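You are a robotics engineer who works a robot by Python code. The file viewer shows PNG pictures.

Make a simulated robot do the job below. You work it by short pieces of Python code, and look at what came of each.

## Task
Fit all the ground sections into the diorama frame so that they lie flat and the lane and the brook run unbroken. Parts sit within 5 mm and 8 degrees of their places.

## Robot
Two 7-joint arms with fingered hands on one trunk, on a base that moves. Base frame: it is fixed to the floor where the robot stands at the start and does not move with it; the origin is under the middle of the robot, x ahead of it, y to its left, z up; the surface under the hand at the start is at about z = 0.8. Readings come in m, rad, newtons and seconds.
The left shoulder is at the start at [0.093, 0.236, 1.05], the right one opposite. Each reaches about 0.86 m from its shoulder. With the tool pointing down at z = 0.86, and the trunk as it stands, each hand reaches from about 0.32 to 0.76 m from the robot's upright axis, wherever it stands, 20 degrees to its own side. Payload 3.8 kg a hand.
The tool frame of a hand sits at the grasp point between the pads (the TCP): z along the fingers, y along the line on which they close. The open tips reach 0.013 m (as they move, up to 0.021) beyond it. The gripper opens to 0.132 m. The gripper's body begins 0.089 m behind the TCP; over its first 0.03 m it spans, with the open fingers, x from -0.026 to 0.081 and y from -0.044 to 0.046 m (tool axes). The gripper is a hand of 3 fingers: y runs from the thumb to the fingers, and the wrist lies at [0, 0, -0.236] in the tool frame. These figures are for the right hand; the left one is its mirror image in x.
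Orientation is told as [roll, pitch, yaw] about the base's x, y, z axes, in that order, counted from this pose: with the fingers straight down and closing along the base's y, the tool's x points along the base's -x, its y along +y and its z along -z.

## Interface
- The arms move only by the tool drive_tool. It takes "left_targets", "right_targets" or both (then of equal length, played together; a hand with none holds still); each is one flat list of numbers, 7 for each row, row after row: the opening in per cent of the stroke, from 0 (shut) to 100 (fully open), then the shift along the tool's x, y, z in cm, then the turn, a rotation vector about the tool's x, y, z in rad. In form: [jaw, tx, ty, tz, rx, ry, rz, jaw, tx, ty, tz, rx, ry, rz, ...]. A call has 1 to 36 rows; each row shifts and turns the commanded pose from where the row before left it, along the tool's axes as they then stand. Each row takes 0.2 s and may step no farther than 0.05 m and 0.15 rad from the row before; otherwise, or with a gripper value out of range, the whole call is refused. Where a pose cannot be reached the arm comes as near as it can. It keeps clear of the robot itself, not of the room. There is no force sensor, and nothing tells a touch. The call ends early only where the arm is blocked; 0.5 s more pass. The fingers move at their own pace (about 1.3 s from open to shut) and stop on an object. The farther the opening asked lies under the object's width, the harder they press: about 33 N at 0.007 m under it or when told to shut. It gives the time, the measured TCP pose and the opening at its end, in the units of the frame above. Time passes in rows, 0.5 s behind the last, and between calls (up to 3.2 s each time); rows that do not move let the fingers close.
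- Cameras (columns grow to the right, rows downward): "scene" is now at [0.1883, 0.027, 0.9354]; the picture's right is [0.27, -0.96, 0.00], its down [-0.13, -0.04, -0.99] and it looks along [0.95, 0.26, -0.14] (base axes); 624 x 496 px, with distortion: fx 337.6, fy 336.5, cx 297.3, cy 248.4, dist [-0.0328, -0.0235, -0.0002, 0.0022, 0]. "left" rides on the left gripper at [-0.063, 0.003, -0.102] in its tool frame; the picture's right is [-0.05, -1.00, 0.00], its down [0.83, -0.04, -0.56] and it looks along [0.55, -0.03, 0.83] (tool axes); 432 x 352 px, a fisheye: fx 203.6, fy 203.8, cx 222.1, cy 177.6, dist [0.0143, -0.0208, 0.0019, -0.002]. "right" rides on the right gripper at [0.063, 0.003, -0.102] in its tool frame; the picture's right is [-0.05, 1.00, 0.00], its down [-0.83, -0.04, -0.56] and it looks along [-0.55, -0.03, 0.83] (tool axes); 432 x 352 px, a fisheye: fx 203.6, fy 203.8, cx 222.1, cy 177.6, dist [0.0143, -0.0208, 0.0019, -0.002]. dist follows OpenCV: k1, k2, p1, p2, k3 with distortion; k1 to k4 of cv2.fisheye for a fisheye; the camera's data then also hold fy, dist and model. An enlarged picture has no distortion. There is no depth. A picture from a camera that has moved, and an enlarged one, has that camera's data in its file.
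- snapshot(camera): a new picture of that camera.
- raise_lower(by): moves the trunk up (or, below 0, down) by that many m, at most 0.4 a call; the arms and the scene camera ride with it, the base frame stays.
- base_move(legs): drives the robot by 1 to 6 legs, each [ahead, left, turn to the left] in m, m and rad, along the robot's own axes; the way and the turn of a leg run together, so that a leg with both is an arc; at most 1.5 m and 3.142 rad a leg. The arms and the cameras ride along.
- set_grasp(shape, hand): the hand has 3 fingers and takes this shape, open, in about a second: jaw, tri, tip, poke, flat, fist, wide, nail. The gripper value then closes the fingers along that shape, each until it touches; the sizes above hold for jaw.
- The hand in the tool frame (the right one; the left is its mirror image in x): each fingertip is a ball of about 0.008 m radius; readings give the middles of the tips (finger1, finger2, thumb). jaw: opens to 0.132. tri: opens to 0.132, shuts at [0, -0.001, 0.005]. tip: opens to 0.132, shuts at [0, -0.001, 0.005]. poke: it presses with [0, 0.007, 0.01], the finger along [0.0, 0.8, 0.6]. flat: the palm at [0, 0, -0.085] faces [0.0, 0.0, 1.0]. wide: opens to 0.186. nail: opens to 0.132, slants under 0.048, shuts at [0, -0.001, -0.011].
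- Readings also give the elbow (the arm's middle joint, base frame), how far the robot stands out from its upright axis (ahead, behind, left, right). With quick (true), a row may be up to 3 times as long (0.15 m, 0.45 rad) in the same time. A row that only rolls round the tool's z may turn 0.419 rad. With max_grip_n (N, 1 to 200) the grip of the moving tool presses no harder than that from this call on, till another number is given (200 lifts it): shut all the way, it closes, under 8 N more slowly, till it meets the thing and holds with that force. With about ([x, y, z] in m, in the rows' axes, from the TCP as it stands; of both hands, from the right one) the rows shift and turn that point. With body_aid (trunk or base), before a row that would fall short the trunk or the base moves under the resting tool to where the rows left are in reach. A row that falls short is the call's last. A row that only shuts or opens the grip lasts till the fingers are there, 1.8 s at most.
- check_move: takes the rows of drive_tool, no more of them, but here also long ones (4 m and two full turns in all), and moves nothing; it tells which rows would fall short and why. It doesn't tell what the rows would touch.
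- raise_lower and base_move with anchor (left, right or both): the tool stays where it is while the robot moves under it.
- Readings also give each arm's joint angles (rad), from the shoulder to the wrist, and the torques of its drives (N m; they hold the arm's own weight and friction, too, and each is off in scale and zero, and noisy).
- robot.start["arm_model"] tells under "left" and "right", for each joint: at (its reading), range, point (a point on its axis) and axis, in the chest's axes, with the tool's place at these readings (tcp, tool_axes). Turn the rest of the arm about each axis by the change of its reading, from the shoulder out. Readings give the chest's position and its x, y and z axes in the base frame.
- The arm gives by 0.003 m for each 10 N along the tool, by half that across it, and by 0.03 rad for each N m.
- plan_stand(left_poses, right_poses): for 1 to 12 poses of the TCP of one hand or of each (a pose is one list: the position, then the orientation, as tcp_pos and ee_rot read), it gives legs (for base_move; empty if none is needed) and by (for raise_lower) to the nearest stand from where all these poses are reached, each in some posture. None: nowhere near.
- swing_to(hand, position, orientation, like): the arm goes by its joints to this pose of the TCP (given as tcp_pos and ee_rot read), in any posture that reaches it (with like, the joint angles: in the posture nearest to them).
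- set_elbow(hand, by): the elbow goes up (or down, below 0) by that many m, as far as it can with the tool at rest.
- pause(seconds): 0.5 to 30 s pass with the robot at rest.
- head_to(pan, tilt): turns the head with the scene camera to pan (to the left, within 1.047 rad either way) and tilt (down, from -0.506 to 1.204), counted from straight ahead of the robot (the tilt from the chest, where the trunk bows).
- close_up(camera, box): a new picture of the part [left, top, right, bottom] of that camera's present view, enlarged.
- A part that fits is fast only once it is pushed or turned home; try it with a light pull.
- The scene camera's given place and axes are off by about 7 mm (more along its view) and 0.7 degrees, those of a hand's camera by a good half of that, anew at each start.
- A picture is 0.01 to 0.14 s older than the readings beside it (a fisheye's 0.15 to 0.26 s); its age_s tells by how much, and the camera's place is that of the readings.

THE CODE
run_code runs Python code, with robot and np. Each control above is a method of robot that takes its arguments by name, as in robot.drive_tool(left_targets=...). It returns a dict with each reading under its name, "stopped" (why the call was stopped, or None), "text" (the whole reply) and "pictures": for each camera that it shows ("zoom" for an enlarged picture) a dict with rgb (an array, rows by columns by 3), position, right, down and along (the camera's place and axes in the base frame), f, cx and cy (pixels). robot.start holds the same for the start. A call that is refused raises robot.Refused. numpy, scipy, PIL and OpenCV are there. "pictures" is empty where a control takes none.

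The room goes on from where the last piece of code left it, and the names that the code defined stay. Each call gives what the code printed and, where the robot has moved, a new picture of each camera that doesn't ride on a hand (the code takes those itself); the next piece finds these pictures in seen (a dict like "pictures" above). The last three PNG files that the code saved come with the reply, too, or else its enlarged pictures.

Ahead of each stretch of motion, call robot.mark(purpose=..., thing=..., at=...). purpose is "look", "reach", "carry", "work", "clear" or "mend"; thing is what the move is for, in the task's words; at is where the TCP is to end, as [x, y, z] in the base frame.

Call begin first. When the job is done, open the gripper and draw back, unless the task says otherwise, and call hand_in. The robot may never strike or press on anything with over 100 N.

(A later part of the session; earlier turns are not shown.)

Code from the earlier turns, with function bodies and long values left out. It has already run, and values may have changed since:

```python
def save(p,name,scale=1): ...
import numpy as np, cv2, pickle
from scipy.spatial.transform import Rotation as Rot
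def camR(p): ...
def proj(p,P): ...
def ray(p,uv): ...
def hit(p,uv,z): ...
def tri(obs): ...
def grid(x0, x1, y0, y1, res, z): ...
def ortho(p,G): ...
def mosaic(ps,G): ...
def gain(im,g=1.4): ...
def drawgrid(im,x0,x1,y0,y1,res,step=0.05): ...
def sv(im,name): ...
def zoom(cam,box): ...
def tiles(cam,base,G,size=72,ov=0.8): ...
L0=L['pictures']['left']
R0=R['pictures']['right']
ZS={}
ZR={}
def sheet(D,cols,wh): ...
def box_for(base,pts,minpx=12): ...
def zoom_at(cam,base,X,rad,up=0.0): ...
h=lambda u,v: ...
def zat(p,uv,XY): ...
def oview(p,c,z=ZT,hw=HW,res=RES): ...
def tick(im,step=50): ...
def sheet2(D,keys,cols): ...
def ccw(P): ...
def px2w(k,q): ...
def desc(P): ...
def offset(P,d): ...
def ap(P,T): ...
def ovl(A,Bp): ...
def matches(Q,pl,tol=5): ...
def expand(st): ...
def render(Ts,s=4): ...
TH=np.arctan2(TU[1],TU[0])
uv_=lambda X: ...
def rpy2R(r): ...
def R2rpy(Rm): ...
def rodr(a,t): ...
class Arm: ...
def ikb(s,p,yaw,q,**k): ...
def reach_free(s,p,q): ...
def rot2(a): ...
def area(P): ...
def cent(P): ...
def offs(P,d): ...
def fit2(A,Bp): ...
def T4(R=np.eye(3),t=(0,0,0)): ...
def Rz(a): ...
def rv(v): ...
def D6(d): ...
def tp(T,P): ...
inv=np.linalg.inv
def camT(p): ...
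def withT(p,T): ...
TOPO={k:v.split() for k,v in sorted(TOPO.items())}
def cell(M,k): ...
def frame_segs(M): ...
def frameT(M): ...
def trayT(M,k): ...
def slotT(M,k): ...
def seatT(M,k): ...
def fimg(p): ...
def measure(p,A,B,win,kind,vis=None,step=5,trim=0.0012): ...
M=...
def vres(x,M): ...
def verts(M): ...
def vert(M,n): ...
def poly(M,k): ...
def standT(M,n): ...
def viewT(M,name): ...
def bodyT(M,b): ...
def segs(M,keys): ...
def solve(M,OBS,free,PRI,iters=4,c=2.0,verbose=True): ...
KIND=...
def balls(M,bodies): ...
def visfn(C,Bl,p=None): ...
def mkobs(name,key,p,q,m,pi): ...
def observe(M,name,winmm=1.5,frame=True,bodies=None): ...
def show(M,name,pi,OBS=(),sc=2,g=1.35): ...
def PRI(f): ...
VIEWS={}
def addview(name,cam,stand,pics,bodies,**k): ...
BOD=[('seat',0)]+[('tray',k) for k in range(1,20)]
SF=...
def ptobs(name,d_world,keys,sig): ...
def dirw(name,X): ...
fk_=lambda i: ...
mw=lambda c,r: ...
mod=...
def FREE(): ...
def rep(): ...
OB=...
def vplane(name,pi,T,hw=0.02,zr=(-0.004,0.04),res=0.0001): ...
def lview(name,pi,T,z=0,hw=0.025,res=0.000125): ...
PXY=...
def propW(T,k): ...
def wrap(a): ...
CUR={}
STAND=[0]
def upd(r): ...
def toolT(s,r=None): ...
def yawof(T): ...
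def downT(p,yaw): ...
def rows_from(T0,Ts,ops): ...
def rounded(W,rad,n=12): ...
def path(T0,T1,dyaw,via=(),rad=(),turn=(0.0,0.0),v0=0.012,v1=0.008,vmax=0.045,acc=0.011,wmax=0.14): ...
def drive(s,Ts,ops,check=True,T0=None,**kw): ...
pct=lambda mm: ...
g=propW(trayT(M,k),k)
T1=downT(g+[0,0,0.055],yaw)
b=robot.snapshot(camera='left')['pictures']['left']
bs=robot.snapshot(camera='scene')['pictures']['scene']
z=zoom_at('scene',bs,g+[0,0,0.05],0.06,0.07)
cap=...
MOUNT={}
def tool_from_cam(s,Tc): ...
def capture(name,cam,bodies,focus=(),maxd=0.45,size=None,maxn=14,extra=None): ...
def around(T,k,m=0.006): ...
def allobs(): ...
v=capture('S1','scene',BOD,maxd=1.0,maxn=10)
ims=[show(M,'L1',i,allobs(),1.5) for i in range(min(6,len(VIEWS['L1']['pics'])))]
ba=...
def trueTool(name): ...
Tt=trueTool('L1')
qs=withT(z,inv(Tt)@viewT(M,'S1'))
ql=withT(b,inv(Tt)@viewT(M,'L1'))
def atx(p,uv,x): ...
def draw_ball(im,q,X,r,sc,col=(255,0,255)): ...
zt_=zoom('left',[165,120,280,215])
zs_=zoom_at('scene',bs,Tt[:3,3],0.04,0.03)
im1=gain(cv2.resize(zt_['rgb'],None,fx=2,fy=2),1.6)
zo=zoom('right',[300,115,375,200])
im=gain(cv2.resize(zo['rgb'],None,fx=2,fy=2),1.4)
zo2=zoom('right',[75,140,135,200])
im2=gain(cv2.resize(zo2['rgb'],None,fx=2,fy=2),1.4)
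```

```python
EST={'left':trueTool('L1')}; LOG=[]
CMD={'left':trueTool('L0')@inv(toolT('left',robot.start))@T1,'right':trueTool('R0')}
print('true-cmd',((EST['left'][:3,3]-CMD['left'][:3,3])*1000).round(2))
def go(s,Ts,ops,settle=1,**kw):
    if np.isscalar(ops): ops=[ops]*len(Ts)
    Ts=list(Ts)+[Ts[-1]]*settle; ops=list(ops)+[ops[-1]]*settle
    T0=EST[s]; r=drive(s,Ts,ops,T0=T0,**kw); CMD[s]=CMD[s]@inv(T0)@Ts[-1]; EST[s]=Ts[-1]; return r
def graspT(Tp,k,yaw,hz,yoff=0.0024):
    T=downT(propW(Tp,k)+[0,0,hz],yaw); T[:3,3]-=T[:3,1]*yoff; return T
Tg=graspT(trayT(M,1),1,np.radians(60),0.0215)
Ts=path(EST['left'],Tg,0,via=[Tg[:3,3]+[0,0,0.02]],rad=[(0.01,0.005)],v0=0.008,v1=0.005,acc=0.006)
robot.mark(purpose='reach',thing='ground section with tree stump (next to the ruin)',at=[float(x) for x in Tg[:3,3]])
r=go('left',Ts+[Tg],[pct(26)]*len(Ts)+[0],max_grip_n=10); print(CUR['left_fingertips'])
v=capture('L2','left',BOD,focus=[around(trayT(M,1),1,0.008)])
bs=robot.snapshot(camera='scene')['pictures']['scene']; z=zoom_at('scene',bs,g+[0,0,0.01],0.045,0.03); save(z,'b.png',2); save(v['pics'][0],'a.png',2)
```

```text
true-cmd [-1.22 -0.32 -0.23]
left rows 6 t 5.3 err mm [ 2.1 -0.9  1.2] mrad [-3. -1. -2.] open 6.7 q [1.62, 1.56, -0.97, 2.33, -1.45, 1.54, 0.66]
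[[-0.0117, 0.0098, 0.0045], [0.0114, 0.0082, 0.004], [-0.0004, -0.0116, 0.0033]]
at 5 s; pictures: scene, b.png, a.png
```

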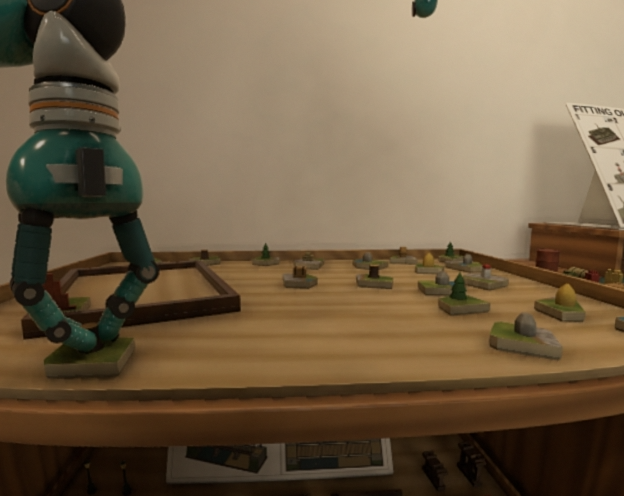

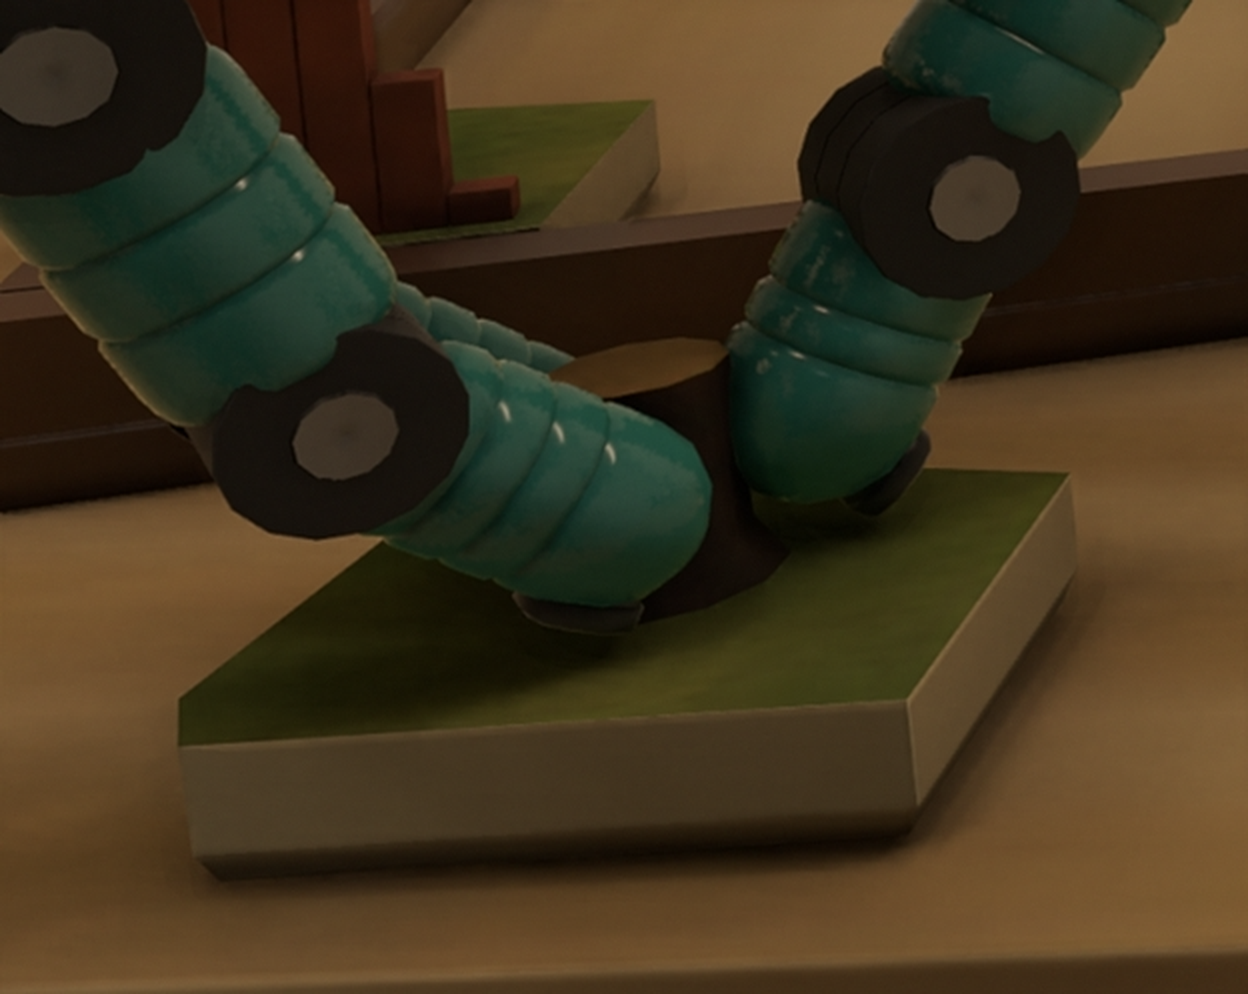

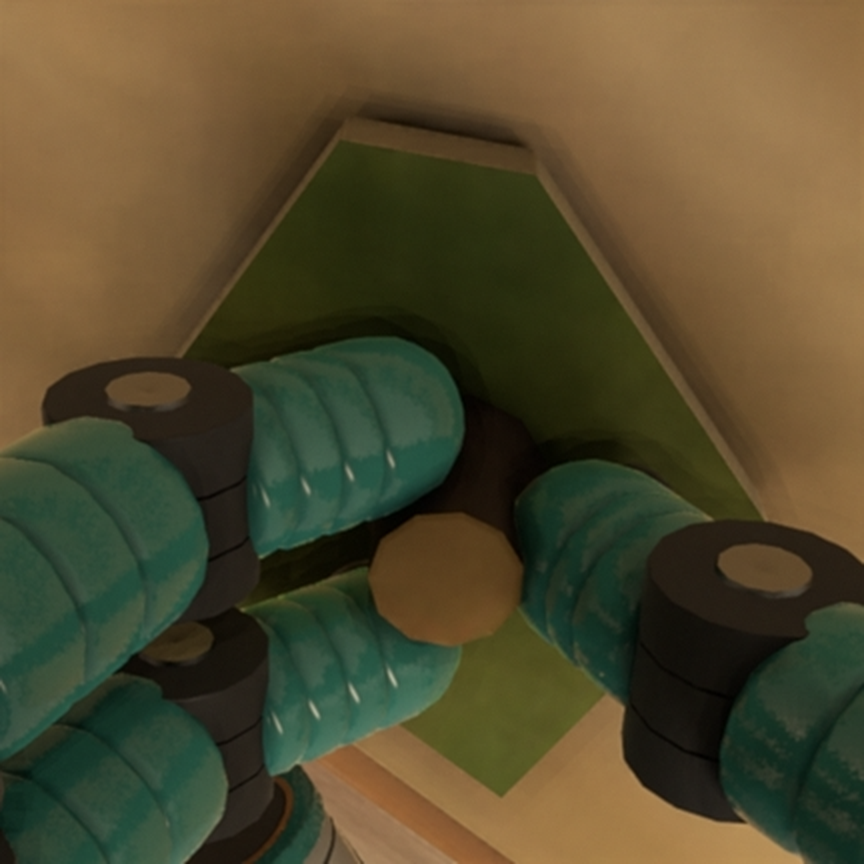

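```python
ba=ba.replace("    if b[0]=='seat2':","    if b[0]=='held': return HB[b[2]]@D6(M['h_'+b[2]])\n    if b[0]=='seat2':").replace("seated={b[1] for b in v['bodies'] if b[0]!='tray'}","seated={b[1] for b in v['bodies'] if b[0] in('seat','seat2')}").replace("    if f=='s_0'","    if f[:2]=='h_': return 0,HSD[f[2:]]\n    if f=='s_0'")
open('ba.py','w').write(ba); exec(ba); HB={}; HSD={}
hel=r'''
def finger_balls(tips=None,op=None):
    """balls (tool frame) for the fingers; op = opening in m"""
    if tips is None:
        y=0.0065+op/2*0.95; tips=[[-0.012,y,0.0047],[0.012,y,0.0047],[0,-y-0.0015,0.0035]]
    out=[]
    for i,t in enumerate(tips):
        t=np.array(t,float); y=abs(t[1])
        if i<2: pts=[t+[0,-0.002,0.003],t+[0,0.0165,-0.0100],np.array([t[0],0.037+y*0.5,-0.037]),np.array([t[0],0.037,-0.09])]
        else: pts=[t+[0,0.002,0.0045],t+[0,-0.009,-0.0145],np.array([0,-0.038-y*0.55,-0.038]),np.array([0,-0.03,-0.09])]
        for a,b,r in zip(pts[:-1],pts[1:],(0.0085,0.009,0.010)):
            for u in np.linspace(0,1,max(3,int(np.linalg.norm(b-a)/0.005))): out.append([*(a+u*(b-a)),r])
        out.append([*pts[1],0.0105]); out.append([*pts[2],0.0115])
    return np.array(out)
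def world_fingers(s,T,grow=0.001):
    F=finger_balls(CUR[s+'_fingertips']); return np.c_[tp(T,F[:,:3]),F[:,3]+grow]
def locate(name,wins=(3,1.2,0.7),also=()):
    st_=[b for b in VIEWS[name]['bodies'] if b[0]!='held']
    for w in wins:
        OB[name]=observe(M,name,w,bodies=st_)
        if len(OB[name])>2: sd=solve(M,OB[name],['dv_'+name]+list(also),PRI,iters=2,verbose=False)
        else: sd={'dv_'+name:np.zeros(6)}
    r=np.array([abs(o['r']).max() for o in OB[name]] or [0])
    print(name,'n',len(OB[name]),'med %.2f'%np.median(r),'out',int((r>4).sum()),'dv',(M['dv_'+name]*1000).round(1),'sd',(sd['dv_'+name]*1000).round(2))
    return sd
def fit_held(names,k,T0,sd,wins=(4,2,1,0.7),tag=None):
    tag=tag or names[0]; HB[tag]=T0.copy(); M['h_'+tag]=np.zeros(6); HSD[tag]=np.array(sd,float); b=('held',k,tag)
    for n in names: VIEWS[n]['bodies']=[x for x in VIEWS[n]['bodies'] if x[1]!=k]+[b]
    for w in wins:
        O=[o for n in names for o in observe(M,n,w,frame=False,bodies=[b])]
        s=solve(M,O,['h_'+tag],PRI,iters=3,verbose=False)
    HOBS[tag]=O; T=bodyT(M,b)
    print('held',k,[(o['view'],o['key'][1],len(o['pts']),round(float(abs(o['r']).max()),1)) for o in O]); print('  d',(M['h_'+tag]*1000).round(2),'sd',(s['h_'+tag]*1000).round(2))
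    return T
def d6(T): return np.r_[T[:3,3],Rot.from_matrix(T[:3,:3]).as_rotvec()]
'''
open('hel.py','w').write(hel); exec(hel); HOBS={}
B1=[x for x in BOD if x[1]!=1]
VIEWS['L2']['bodies']=list(B1); VIEWS['L2']['extra']=world_fingers('left',EST['left'])
locate('L2'); Tt=trueTool('L2'); print('true-cmd',((Tt[:3,3]-CMD['left'][:3,3])*1000).round(2),'true-est',(d6(inv(EST['left'])@Tt)*1000).round(2))
capture('S2','scene',B1,focus=[around(trayT(M,1),1,0.008)],maxd=1.0,maxn=8,extra=world_fingers('left',Tt)); locate('S2')
Th=fit_held(['L2'],1,trayT(M,1),[.004,.004,.003,.05,.05,.1])
Th2=fit_held(['L2','S2'],1,trayT(M,1),[.004,.004,.003,.05,.05,.1])
print('in tool',(d6(inv(Tt)@Th2)[:3]*1000).round(1), tp(inv(Tt)@Th2,[*PXY[1],0])*1000)
im2=show(M,'S2',0,HOBS['L2'],1.74); q=withT(VIEWS['S2']['pics'][0],viewT(M,'S2'))
im1=show(M,'L2',0,HOBS['L2'],2); q1=withT(VIEWS['L2']['pics'][0],viewT(M,'L2'))
for tip in CUR['left_fingertips']: draw_ball(im2,q,tp(Tt,tip),0.008,1.74,(255,255,0)); draw_ball(im1,q1,tp(Tt,tip),0.008,2,(255,255,0))
sv(np.hstack([im1,im2[:864]]),'a.png')
```

```text
L2 n 22 med 0.87 out 2 dv [-2.6 -0.5  0.1 -0.9 -0.3 -4.1] sd [0.33 0.18 0.29 0.97 0.91 0.61]
true-cmd [-1.25 -0.49  0.21] true-est [ 0.16 -0.03 -0.44 -0.26  0.14  0.41]
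S2 n 63 med 0.67 out 0 dv [ 0.  -0.  -0.   0.2  0.3  0.2] sd [0.15 0.05 0.06 0.1  0.26 0.07]
held 1 [('L2', 0, 12, 0.1), ('L2', 1, 27, 0.1), ('L2', 2, 17, 0.1), ('L2', 3, 17, 0.1), ('L2', 5, 8, 0.2)]
  d [ -0.57   0.08   2.5   -9.84   1.5  -36.04] sd [ 0.11  0.08  0.4  10.62 11.91  2.19]
held 1 [('L2', 0, 12, 0.3), ('L2', 1, 27, 3.7), ('L2', 2, 17, 1.5), ('L2', 3, 17, 0.7), ('L2', 5, 8, 0.9), ('S2', 3, 13, 0.3)]
  d [ -1.02  -0.14   0.94 -50.71   0.46 -33.84] sd [0.05 0.04 0.11 4.09 5.97 1.96]
in tool [ 1.1  2.8 21. ] [ 0.77829929  2.83194902 21.00592968]
at 5 s; pictures: a.png
```

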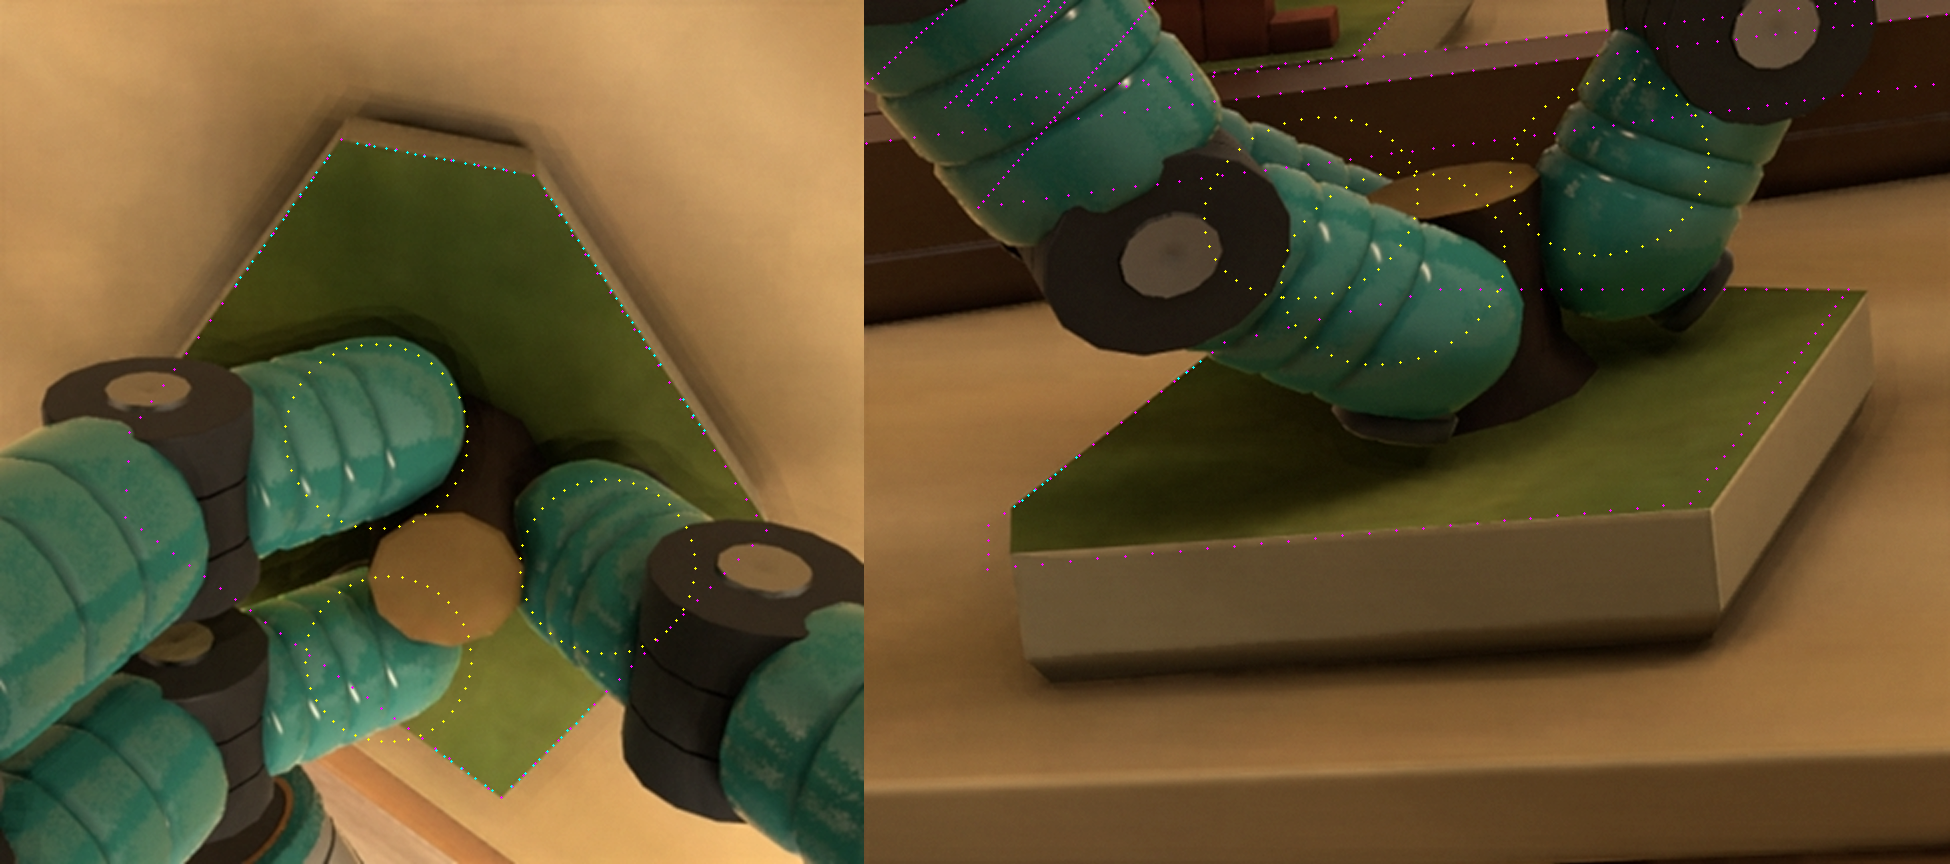

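```python
for n in ('S0','S1','L1','L2'):
    print(n,[(o['key'][0][1] if o['key'][0]!='frame' else 'F',o['key'][1],round(float(o['r'].mean()),1)) for o in OB[n] if (n[0]=='L' or o['key'][0]=='frame' or o['key'][0][1] in (0,1))])
ims=[show(M,'S0',0,allobs(),1.5)]
sv(ims[0],'a.png')
ims=[show(M,'L2',i,allobs(),1.4) for i in range(1,min(7,len(VIEWS['L2']['pics'])))]
while len(ims)<6: ims.append(ims[0]*0)
sv(np.vstack([np.hstack(ims[:3]),np.hstack(ims[3:])]),'b.png')
print(VIEWS['L2']['T'][:3,3],tool_from_cam('left',VIEWS['L2']['T'])[:3,3],CUR['left_tcp_pos'],Tt[:3,3],Tg[:3,3])
```

```text
S0 [(1, 2, 0.2), (1, 3, -0.0), ('F', ('ob', 0), -0.3), ('F', ('ob', 0), -0.6), ('F', ('ob', 0), -0.3), ('F', ('ob', 0), 1.0), ('F', ('it', 0), -0.4), ('F', ('it', 0), -0.4), ('F', ('it', 0), 0.4), ('F', ('ot', 1), 0.0), ('F', ('ot', 1), -0.1), ('F', ('ot', 1), -0.0), ('F', ('ot', 1), -0.1), ('F', ('ib', 1), -0.6), ('F', ('ib', 1), -0.9), ('F', ('ib', 1), -0.2), ('F', ('ib', 1), -0.6), ('F', ('ot', 2), 0.6), ('F', ('ib', 2), -0.2), ('F', ('ib', 2), 0.7), ('F', ('ib', 2), -0.4), ('F', ('ib', 2), 0.7), ('F', ('ot', 3), -0.4), ('F', ('ib', 3), -0.8), ('F', ('ib', 3), -0.9)]
S1 [(1, 2, -0.5), (1, 3, 0.2), ('F', ('ob', 0), 0.2), ('F', ('ob', 0), -0.7), ('F', ('ob', 0), 0.2), ('F', ('ob', 0), 0.7), ('F', ('it', 0), -0.4), ('F', ('it', 0), 0.4), ('F', ('it', 0), 0.5), ('F', ('ot', 1), 0.5), ('F', ('ot', 1), 0.6), ('F', ('ot', 1), 0.4), ('F', ('ot', 1), 0.6), ('F', ('ib', 1), -0.2), ('F', ('ib', 1), -0.4), ('F', ('ib', 1), -0.4), ('F', ('ib', 1), -0.4), ('F', ('ib', 2), -0.1), ('F', ('ib', 2), -0.1), ('F', ('ib', 2), 0.6), ('F', ('ib', 2), -0.1), ('F', ('ot', 3), 0.1), ('F', ('ib', 3), -0.1), ('F', ('ib', 3), -0.0)]
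L1 [(1, 0, -0.1), (1, 1, 0.3), (1, 2, 0.2), (1, 3, 0.2), (1, 4, -0.4), (2, 1, 0.5), (2, 2, 0.2), (2, 3, 0.4), (15, 2, -0.1), (15, 3, 0.3), (16, 0, -0.5), (16, 2, -0.0), (16, 3, -1.6), (16, 4, -0.0), (17, 0, -1.2), (17, 2, -0.5), (17, 3, -0.1), (18, 2, 0.2), (18, 4, -0.3), (18, 6, 0.2), (19, 1, 0.5), (19, 2, -0.2), (19, 4, 1.0), (19, 5, 0.6), ('F', ('im', 0), 0.4), ('F', ('im', 0), 0.1), ('F', ('im', 0), -1.0), ('F', ('ot', 1), -0.6), ('F', ('ot', 1), -0.6), ('F', ('ib', 1), 0.6), ('F', ('ib', 1), 0.4)]
L2 [(13, 4, -0.9), (15, 3, -0.4), (16, 0, -0.6), (16, 2, 0.2), (16, 3, -1.0), (16, 4, -0.5), (17, 0, -0.2), (17, 2, -0.8), (18, 2, 1.0), (18, 6, -0.7), (19, 1, 0.1), (19, 4, 0.3), ('F', ('ob', 0), -0.3), ('F', ('ob', 0), -2.3), ('F', ('ob', 0), -2.1), ('F', ('ob', 0), 6.6), ('F', ('im', 0), 7.1), ('F', ('im', 0), 2.0), ('F', ('im', 0), 0.5), ('F', ('ot', 1), 0.8), ('F', ('ib', 1), -0.4), ('F', ('ib', 1), 0.0)]
[0.4198 0.3048 0.9393] [0.39093688 0.24881346 0.8372489 ] [0.3909, 0.2495, 0.8377] [0.38870468 0.25023361 0.83697139] [0.38875833 0.25038256 0.83653229]
at 5 s; pictures: a.png, b.png
```

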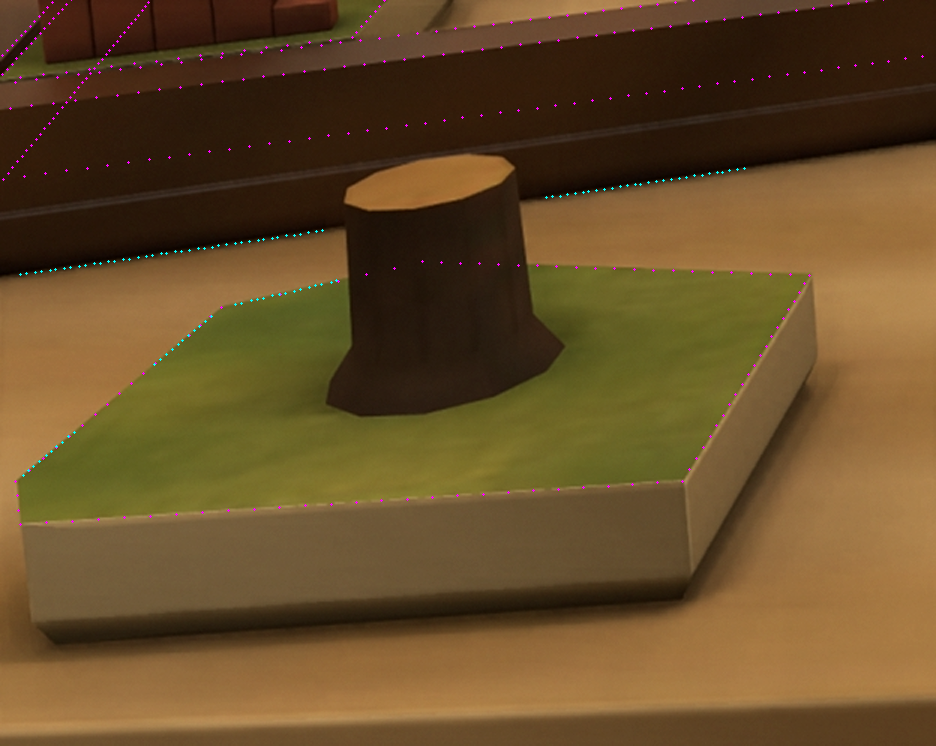

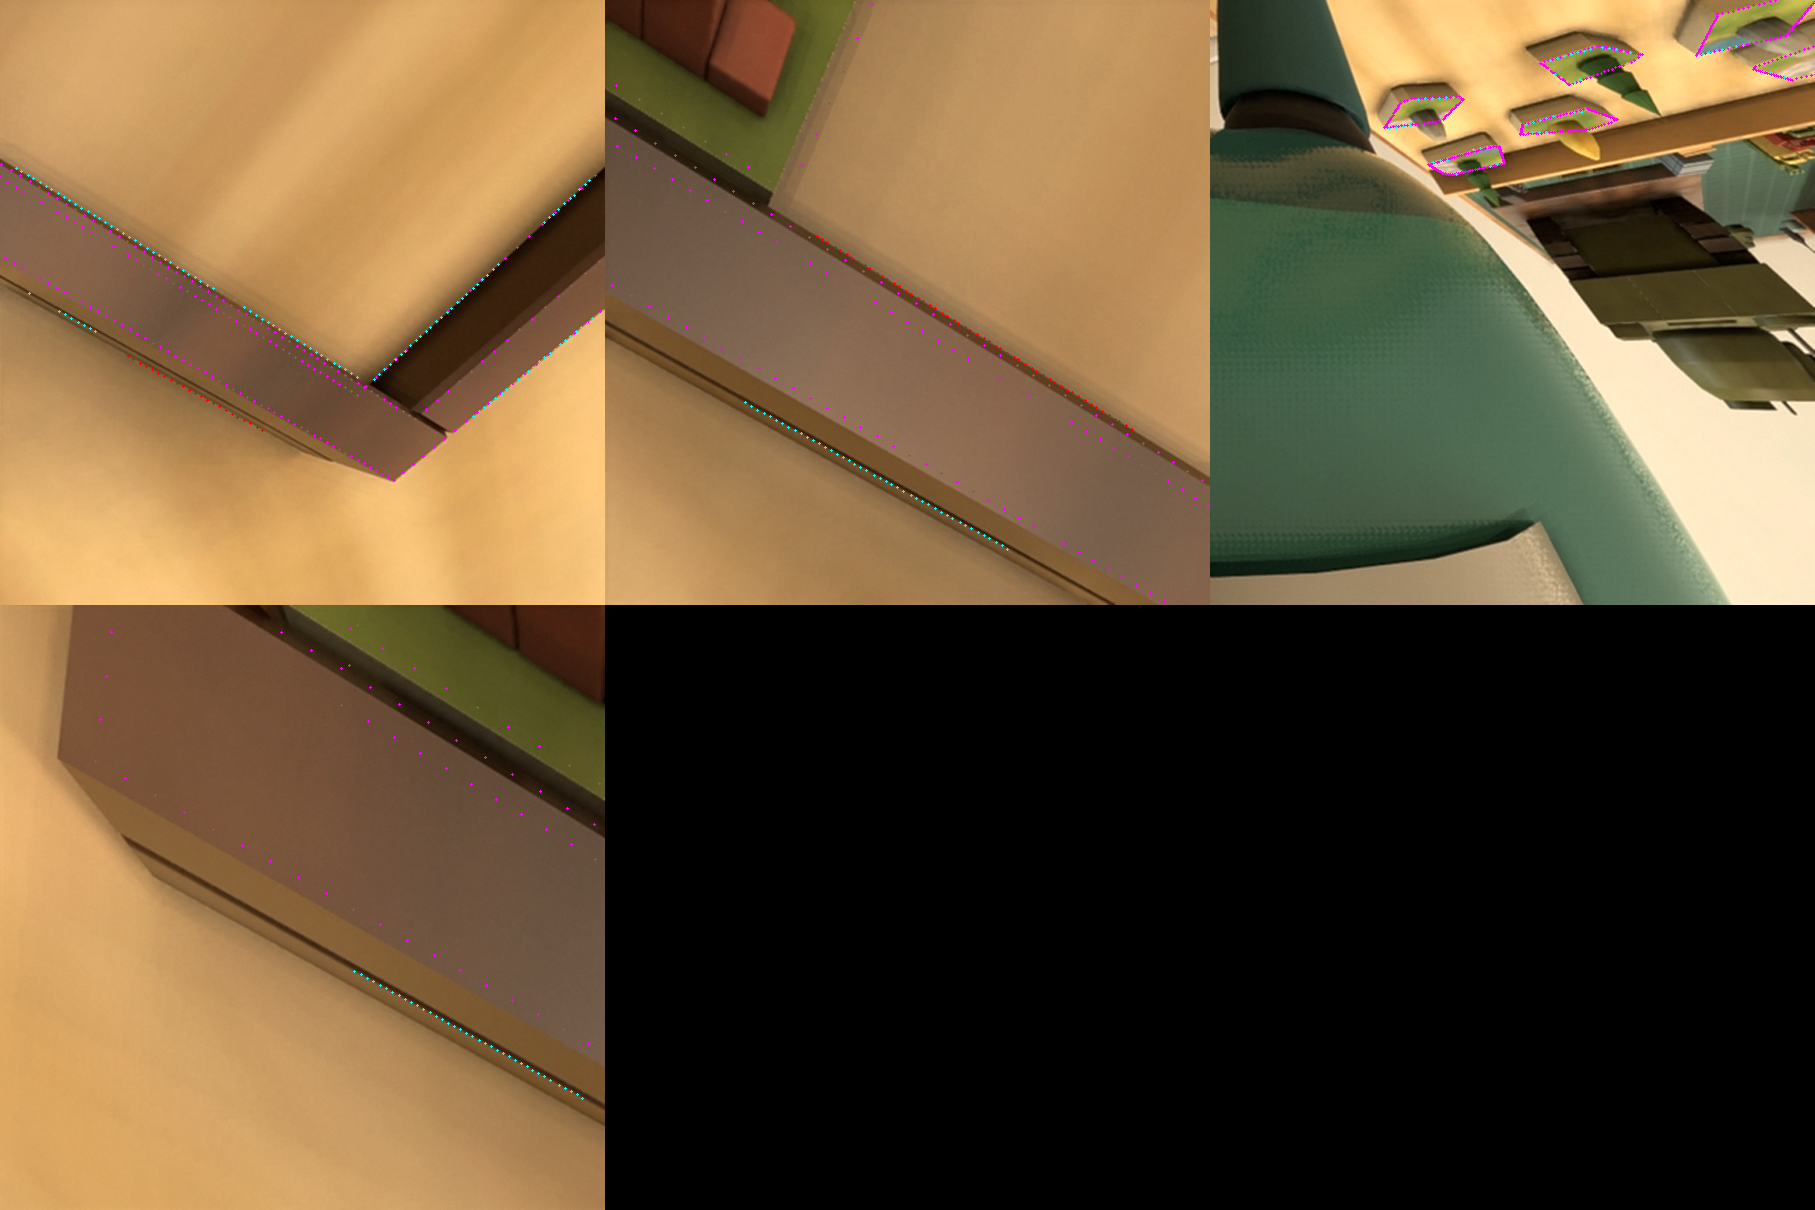

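```python
def col(p,u,v):
    c=p['rgb'][int(v)-1:int(v)+2,int(u)-1:int(u)+2].reshape(-1,3).mean(0); l=np.log(c+6); return c.round().tolist(),round(l[0]-l[1],2),round(l[2]-l[1],2)
for name,p,pts in [('L2f',VIEWS['L2']['pics'][0],dict(grass=(220,110),side=(220,72),tray=(80,60),grass2=(250,370))),
  ('L2-2',VIEWS['L2']['pics'][2],dict(rimtop=(200,230),outer=(100,272),floor=(300,100),bevel=(215,208),grass=(30,70))),
  ('L2-1',VIEWS['L2']['pics'][1],dict(rimtop=(100,215),rimtop2=(380,255),wall=(350,215))),
  ('S',ZS[1],dict(grass=(350,300),grass2=(490,200),side=(300,370),side2=(500,280),tray=(560,350),rimtop=(300,37),outer=(300,70))),
  ('R19',ZR[19],dict(grass=(220,310),lane=(130,180),water=(330,280),side=(300,190),dirt=(283,280),tray=(350,120))),
  ('R0',ZR[0],dict(rimtop=(200,150),outer=(200,120),rimtop2=(370,300),wall=(335,380),floor=(200,400),side=(172,300),grass=(250,300)))]:
    for k_,uv in pts.items(): print(name,k_,col(p,*uv))
```

```text
L2f grass ([41.0, 45.0, 15.0], np.float64(-0.08), np.float64(-0.89))
L2f side ([80.0, 60.0, 33.0], np.float64(0.27), np.float64(-0.52))
L2f tray ([132.0, 102.0, 64.0], np.float64(0.25), np.float64(-0.43))
L2f grass2 ([87.0, 88.0, 37.0], np.float64(-0.01), np.float64(-0.79))
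L2-2 rimtop ([99.0, 76.0, 59.0], np.float64(0.26), np.float64(-0.22))
L2-2 outer ([83.0, 59.0, 29.0], np.float64(0.32), np.float64(-0.63))
L2-2 floor ([145.0, 112.0, 73.0], np.float64(0.24), np.float64(-0.41))
L2-2 bevel ([80.0, 58.0, 36.0], np.float64(0.3), np.float64(-0.41))
L2-2 grass ([67.0, 64.0, 26.0], np.float64(0.03), np.float64(-0.78))
L2-1 rimtop ([89.0, 66.0, 49.0], np.float64(0.27), np.float64(-0.27))
L2-1 rimtop2 ([98.0, 68.0, 47.0], np.float64(0.34), np.float64(-0.33))
L2-1 wall ([41.0, 25.0, 9.0], np.float64(0.42), np.float64(-0.7))
S grass ([88.0, 80.0, 32.0], np.float64(0.09), np.float64(-0.82))
S grass2 ([83.0, 78.0, 29.0], np.float64(0.07), np.float64(-0.88))
S side ([80.0, 64.0, 40.0], np.float64(0.21), np.float64(-0.42))
S side2 ([87.0, 68.0, 41.0], np.float64(0.24), np.float64(-0.44))
S tray ([120.0, 89.0, 52.0], np.float64(0.28), np.float64(-0.49))
S rimtop ([39.0, 22.0, 9.0], np.float64(0.46), np.float64(-0.6))
S outer ([38.0, 20.0, 8.0], np.float64(0.51), np.float64(-0.65))
R19 grass ([96.0, 107.0, 45.0], np.float64(-0.1), np.float64(-0.79))
R19 lane ([125.0, 115.0, 97.0], np.float64(0.08), np.float64(-0.17))
R19 water ([69.0, 101.0, 101.0], np.float64(-0.35), np.float64(0.0))
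R19 side ([62.0, 49.0, 30.0], np.float64(0.21), np.float64(-0.43))
R19 dirt ([105.0, 97.0, 52.0], np.float64(0.07), np.float64(-0.58))
R19 tray ([170.0, 137.0, 86.0], np.float64(0.21), np.float64(-0.45))
R0 rimtop ([41.0, 28.0, 15.0], np.float64(0.32), np.float64(-0.49))
R0 outer ([112.0, 88.0, 54.0], np.float64(0.22), np.float64(-0.45))
R0 rimtop2 ([82.0, 56.0, 35.0], np.float64(0.34), np.float64(-0.41))
R0 wall ([52.0, 33.0, 16.0], np.float64(0.39), np.float64(-0.56))
R0 floor ([146.0, 114.0, 65.0], np.float64(0.24), np.float64(-0.52))
R0 side ([98.0, 82.0, 53.0], np.float64(0.17), np.float64(-0.4))
R0 grass ([74.0, 82.0, 33.0], np.float64(-0.1), np.float64(-0.8))
at 5 s; pictures: none, as the robot has not moved
```

```python
old=mod[mod.index("    if kind=='top':\n        grass"):mod.index("    elif kind=='dark2light'")]
new='''    if kind in('top','seat'):
        ux=0.25-I(rg); uy=-0.46-I(bg); dd_=np.hypot(ux,uy)+1e-6
        sc=np.clip((D(rg)*ux+D(bg)*uy)/dd_,0,None)*np.clip((dd_-0.13)/0.1,0,1)*(I(rg)<0.2); thr=0.09
        if kind=='seat': sc=sc+0.4*np.clip(-D(lum),0,0.8)*np.clip((dd_-0.13)/0.1,0,1)*(I(rg)<0.2); thr=0.11
'''
mod=mod.replace(old,new).replace("        if kind=='top':\n            g=","        if kind in('top','seat'):\n            g=")
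ba=ba.replace("P[(i+1)%len(P)],'top'))","P[(i+1)%len(P)],'seat' if b[0] in('seat','seat2') else 'top'))").replace("if el<-0.25: cand.append(('ob','dark2light'))","if el<-0.7 and -8*el>2.5*winmm: cand.append(('ob','dark2light'))").replace("if ins[i]+gw+rw>-0.0:","if ins[i]+gw+rw>0.005:")
open('mod.py','w').write(mod); open('ba.py','w').write(ba); exec(mod); exec(ba)
M['dv_L2']*=0; VIEWS['L2']['bodies']=list(B1); VIEWS['S2']['bodies']=list(B1)
for win in (1.5,0.8):
    for n in VIEWS: OB[n]=observe(M,n,win)
    SD=solve(M,allobs(),FREE(),PRI,iters=2)
rep(); print({n:(len(OB[n]),(M['dv_'+n]*1000).round(1).tolist()) for n in VIEWS})
for o in allobs():
    if abs(o['r']).max()>3: print(o['view'],o['key'],o['r'].round(1),len(o['pts']),o['pi'])
Tt=trueTool('L2'); print('true-cmd',((Tt[:3,3]-CMD['left'][:3,3])*1000).round(2),'true-est',(d6(inv(EST['left'])@Tt)*1000).round(2))
Th=fit_held(['L2'],1,trayT(M,1),[.004,.004,.003,.05,.05,.1])
Th2=fit_held(['L2','S2'],1,trayT(M,1),[.004,.004,.003,.05,.05,.1])
print('in tool',(d6(inv(Tt)@Th2)[:3]*1000).round(1), tp(inv(Tt)@Th2,[*PXY[1],0])*1000)
im2=show(M,'S2',0,HOBS['L2'],1.74); q=withT(VIEWS['S2']['pics'][0],viewT(M,'S2'))
im1=show(M,'L2',0,HOBS['L2'],2); q1=withT(VIEWS['L2']['pics'][0],viewT(M,'L2'))
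for tip in CUR['left_fingertips']: draw_ball(im2,q,tp(Tt,tip),0.008,1.74,(255,255,0)); draw_ball(im1,q1,tp(Tt,tip),0.008,2,(255,255,0))
sv(np.hstack([im1,im2[:864]]),'a.png')
```

```text
obs 513 med 0.38 out 5
obs 516 med 0.38 out 1
WH [192.01 252.71] +- [0.42 0.55]
gap [0.88] +- [0.04]
rim [-0.09 11.84  0.04] +- [0.07 0.06 0.07]
thick [12.09] +- [0.06]
zt [815.19] +- [2.1]
zf [823.24] +- [2.1]
frame [ 420.17  353.62 -865.65] +- [0.9  0.86 2.94]
mt_left [-2.11  1.24 -3.28 -2.7  -3.25 -0.66] +- [0.84 1.31 1.8  1.19 1.94 2.58]
mt_right [-2.46 -0.67  4.25  2.84 -1.65 -2.02] +- [1.17 1.48 2.   1.87 2.34 2.81]
mt_scene [2.09 0.   0.29 4.72 6.02 2.01] +- [1.29 2.07 1.23 1.15 3.07 1.21]
bev [1.64 2.81 0.07] +- [0.24 0.25 0.07]
{'L0': (48, [-0.2, 0.2, -0.2, 0.1, 1.2, 1.4]), 'R0': (111, [-0.2, -0.1, 0.1, 0.5, -0.3, -0.3]), 'S0': (104, [0.1, 0.0, -0.0, 0.2, 0.1, 0.0]), 'L1': (35, [0.5, 0.2, -0.3, -0.1, -0.8, -0.2]), 'S1': (103, [-0.0, 0.0, 0.0, 0.0, 0.1, 0.0]), 'L2': (21, [-0.5, -0.3, 0.3, -0.4, -0.9, -1.3]), 'S2': (94, [0.0, -0.0, -0.0, 0.1, 0.2, 0.1])}
R0 (('tray', 15), 3) [-3.2 -1. ] 10 10
R0 ('frame', ('im', 1)) [ 4.2 -2. ] 3 45
S1 (('tray', 19), 4) [-3.8 -1.3] 4 4
S2 (('tray', 19), 4) [-3.5 -0.4] 5 5
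true-cmd [ 0.44 -1.62  0.08] true-est [ 0.29 -2.05 -0.3   0.8  -0.45  3.13]
held 1 [('L2', 0, 10, 0.2), ('L2', 1, 40, 0.1), ('L2', 2, 17, 0.2), ('L2', 3, 24, 0.0), ('L2', 5, 10, 0.2)]
  d [  0.13  -1.26   2.05 -11.3    1.01 -38.91] sd [ 0.11  0.07  0.39  9.13 11.    2.1 ]
held 1 [('L2', 0, 10, 2.3), ('L2', 1, 40, 1.5), ('L2', 2, 17, 0.2), ('L2', 3, 24, 1.3), ('L2', 5, 10, 4.8), ('S2', 0, 29, 0.1), ('S2', 1, 15, 0.3), ('S2', 3, 27, 0.7), ('S2', 4, 4, 0.2), ('S2', 5, 76, 1.6)]
  d [ -0.09  -1.43   0.97 -22.4   -2.75 -35.39] sd [0.03 0.03 0.03 1.38 1.71 1.87]
in tool [ 0.6  2.8 20.7] [ 0.33768908  2.86945233 20.66901794]
at 5 s; pictures: a.png
```

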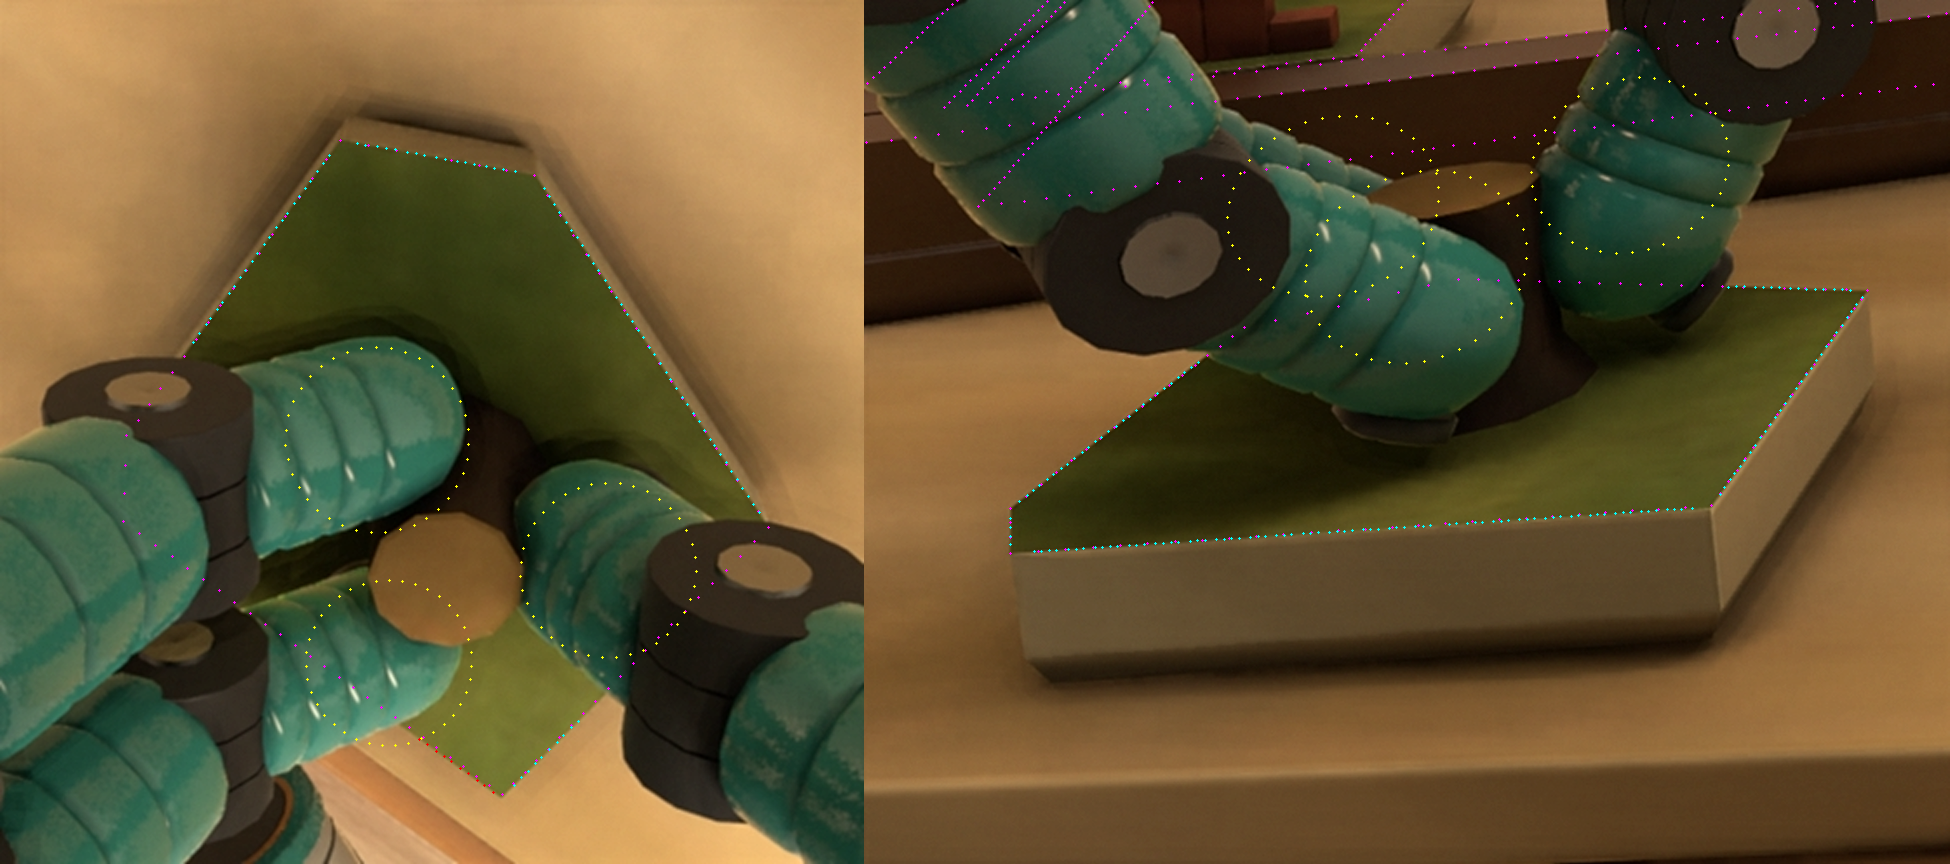

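```python
qR0=withT(R0,viewT(M,'R0')); zfl=M['zt'][0]-0.012
def rehit(c,r,z): 
    X=np.array([1.05-(r+.5)*0.001,0.65-(c+.5)*0.001,0.812]); return hit(qR0,proj(R0,X),z)
for nm,cr in dict(backleft=(37,268),back=(560,82),backright=(778,17),right=(900,400),left=(160,600)).items(): print(nm,uv_(rehit(*cr,zfl)))
qq=withT(SF[2],viewT(M,'S0')); X=hit(qq,(1798-1248,151),zfl); print(uv_(X),zat(qq,(1795-1248,84),X))
print({k:uv_(propW(trayT(M,k),k)) for k in (2,3,4,5,6,9,10,11,13,17,19)})
```

```text
backleft (0.938, 0.328)
back (0.948, -0.23)
backright (0.94, -0.459)
right (0.536, -0.453)
left (0.584, 0.32)
(0.936, 0.328) [0.78093686 0.61110835 0.82424409]
{2: (0.446, 0.282), 3: (0.888, 0.234), 4: (0.903, 0.113), 5: (0.893, -0.015), 6: (0.861, -0.104), 9: (0.892, -0.31), 10: (0.893, -0.416), 11: (0.804, -0.405), 13: (0.683, -0.365), 17: (0.535, -0.37), 19: (0.452, -0.413)}
at 5 s; pictures: none, as the robot has not moved
```

```python
clr=r'''
PTRUE={'stump':[(0.002,0.0095),(0.007,0.0075),(0.012,0.0075),(0.014,0.008)],'hay':[(0.003,0.0102),(0.009,0.0102),(0.015,0.008),(0.021,0.0042)],'tree':[(0.003,0.0098),(0.008,0.008),(0.012,0.0085),(0.017,0.0065),(0.021,0.0063),(0.026,0.004),(0.031,0.0025)],'bags':[(0.003,0.013),(0.008,0.012),(0.014,0.007)],'crate':[(0.003,0.012),(0.008,0.012),(0.011,0.0125)],'rock':[(0.003,0.0098),(0.009,0.0098),(0.012,0.007)],'barrel':[(0.004,0.008),(0.010,0.0087),(0.016,0.0085)],'stone':[(0.004,0.0072),(0.011,0.0072),(0.016,0.006)]}
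def prop_balls(T,k):
    if k==0: return balls(M,[('seat',0)])-[0,0,0,0.001]
    return np.array([[*tp(T,[PXY[k][0],PXY[k][1],z]),r] for z,r in PTRUE[KIND[k]]])
def prism_d(X,P,ztop,zbot=-1):
    E=np.roll(P,-1,0)-P; N=np.stack([E[:,1],-E[:,0]],-1); N/=np.linalg.norm(N,axis=1,keepdims=True)
    d=(X[:,:2]@N.T-(N*P).sum(1)).max(1); dz=np.maximum(X[:,2]-ztop,zbot-X[:,2])
    return np.where((d>0)|(dz>0),np.hypot(np.maximum(d,0),np.maximum(dz,0)),np.maximum(d,dz))
def world(bodies):
    Bl=[];nm=[];PR=[]
    for b in bodies:
        T=bodyT(M,b); x=prop_balls(T,b[1]); Bl.append(x); nm+=[b[1]]*len(x); PR.append(('slab%d'%b[1],tp(T,poly(M,b[1]))[:,:2],T[2,3]))
    W,H=M['WH']; Tf=frameT(M); rect=lambda a,b,c,d:np.array([[a,c,0],[b,c,0],[b,d,0],[a,d,0]])
    for r_ in (rect(-.012,W+.012,-.012,0),rect(-.012,W+.012,H,H+.012),rect(-.012,0,0,H),rect(W,W+.012,0,H)): PR.append(('rim',tp(Tf,r_)[:,:2],Tf[2,3]))
    Tb=T4(Rz(TH))
    for r_ in (rect(.936,.945,-.46,.33),rect(.4,.945,-.462,-.453),rect(.4,.945,.322,.33)): PR.append(('wall',tp(Tb,r_)[:,:2],0.826))
    return np.vstack(Bl),np.array(nm),PR
def clear(T,op,Wd,held=None,slabs=True):
    Bl,nm,PR=Wd; F=finger_balls(op=op); X=tp(T,F[:,:3]); out={}
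    near=np.linalg.norm(Bl[:,:2]-T[:2,3],axis=1)<0.12
    if near.any():
        D=np.linalg.norm(X[:,None]-Bl[near][None,:,:3],axis=2)-F[:,3:4]-Bl[near][None,:,3]; j=np.unravel_index(D.argmin(),D.shape); out['f']=(D[j],'prop%d'%nm[near][j[1]])
    else: out['f']=(0.05,'')
    for n,P,z in PR:
        if n[:4]=='slab' and (not slabs or np.linalg.norm(P.mean(0)-T[:2,3])>0.12): continue
        d=(prism_d(X,P,z)-F[:,3]).min()
        if d<out['f'][0]: out['f']=(d,n)
    if held is not None:
        k,Hh=held; Th=T@Hh; P=tp(Th,poly(M,k)); out['h']=(0.05,'')
        if near.any():
            d=prism_d(Bl[near][:,:3],P[:,:2],Th[2,3],Th[2,3]-0.012)-Bl[near][:,3]; out['h']=(d.min(),'prop%d'%nm[near][d.argmin()])
        S=np.vstack([P+(np.roll(P,-1,0)-P)*t for t in (0,.25,.5,.75)])-[0,0,0.012]
        for n,Q,z in PR:
            if n[:4]=='slab' and np.linalg.norm(Q.mean(0)-T[:2,3])>0.12: continue
            d=prism_d(S,Q,z).min()
            if d<out['h'][0]: out['h']=(d,n)
    return out
def path_clear(T0,Ts,op,bodies,held=None,pr=True):
    Wd=world(bodies); res=[]; ops=[op]*len(Ts) if np.isscalar(op) else op
    for A,B,o in zip([T0]+list(Ts[:-1]),Ts,ops):
        w=Rot.from_matrix(A[:3,:3].T@B[:3,:3]).as_rotvec(); cs=[clear(T4(A[:3,:3]@rv(w*u),A[:3,3]*(1-u)+B[:3,3]*u),o,Wd,held) for u in (0.33,0.67,1)]
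        res.append({k:min(c[k] for c in cs) for k in cs[0]})
    if pr:
        for k in res[0]: print(' clr',k,' '.join('%.0f%s'%(x[k][0]*1000,'('+x[k][1]+')' if x[k][0]<0.008 else '') for x in res))
    return res
'''
open('clr.py','w').write(clr); exec(clr)
EST['left']=trueTool('L2'); HELD=inv(EST['left'])@Th2
def hoverT(k,Hh,hz): return slotT(M,k)@T4(t=(0,0,hz))@inv(Hh)
T0=EST['left']; T1=hoverT(1,HELD,0.017); zc=T0[2,3]+0.045
dy=wrap(yawof(T1)-yawof(T0)); print(np.degrees(dy),R2rpy(T1[:3,:3]))
Ts=path(T0,T1,dy,via=[[*T0[:2,3],zc],[*T1[:2,3],zc]],rad=[(0.03,0.04),(0.04,0.015)],turn=(0.01,0.008),v0=0.008,v1=0.006)
res=path_clear(T0,Ts,0.007,B1,(1,HELD))
```

```text
-75.7472210775015 [ 0.01954032 -0.0102255  -0.27796615]
 clr f 62 64 62 51 41 32 29 25 23 24 26 25
 clr h 48 45 39 31 26 24 12 5(prop0) 5(prop0) 9 5(prop0) 1(prop0)
at 5 s; pictures: none, as the robot has not moved
```

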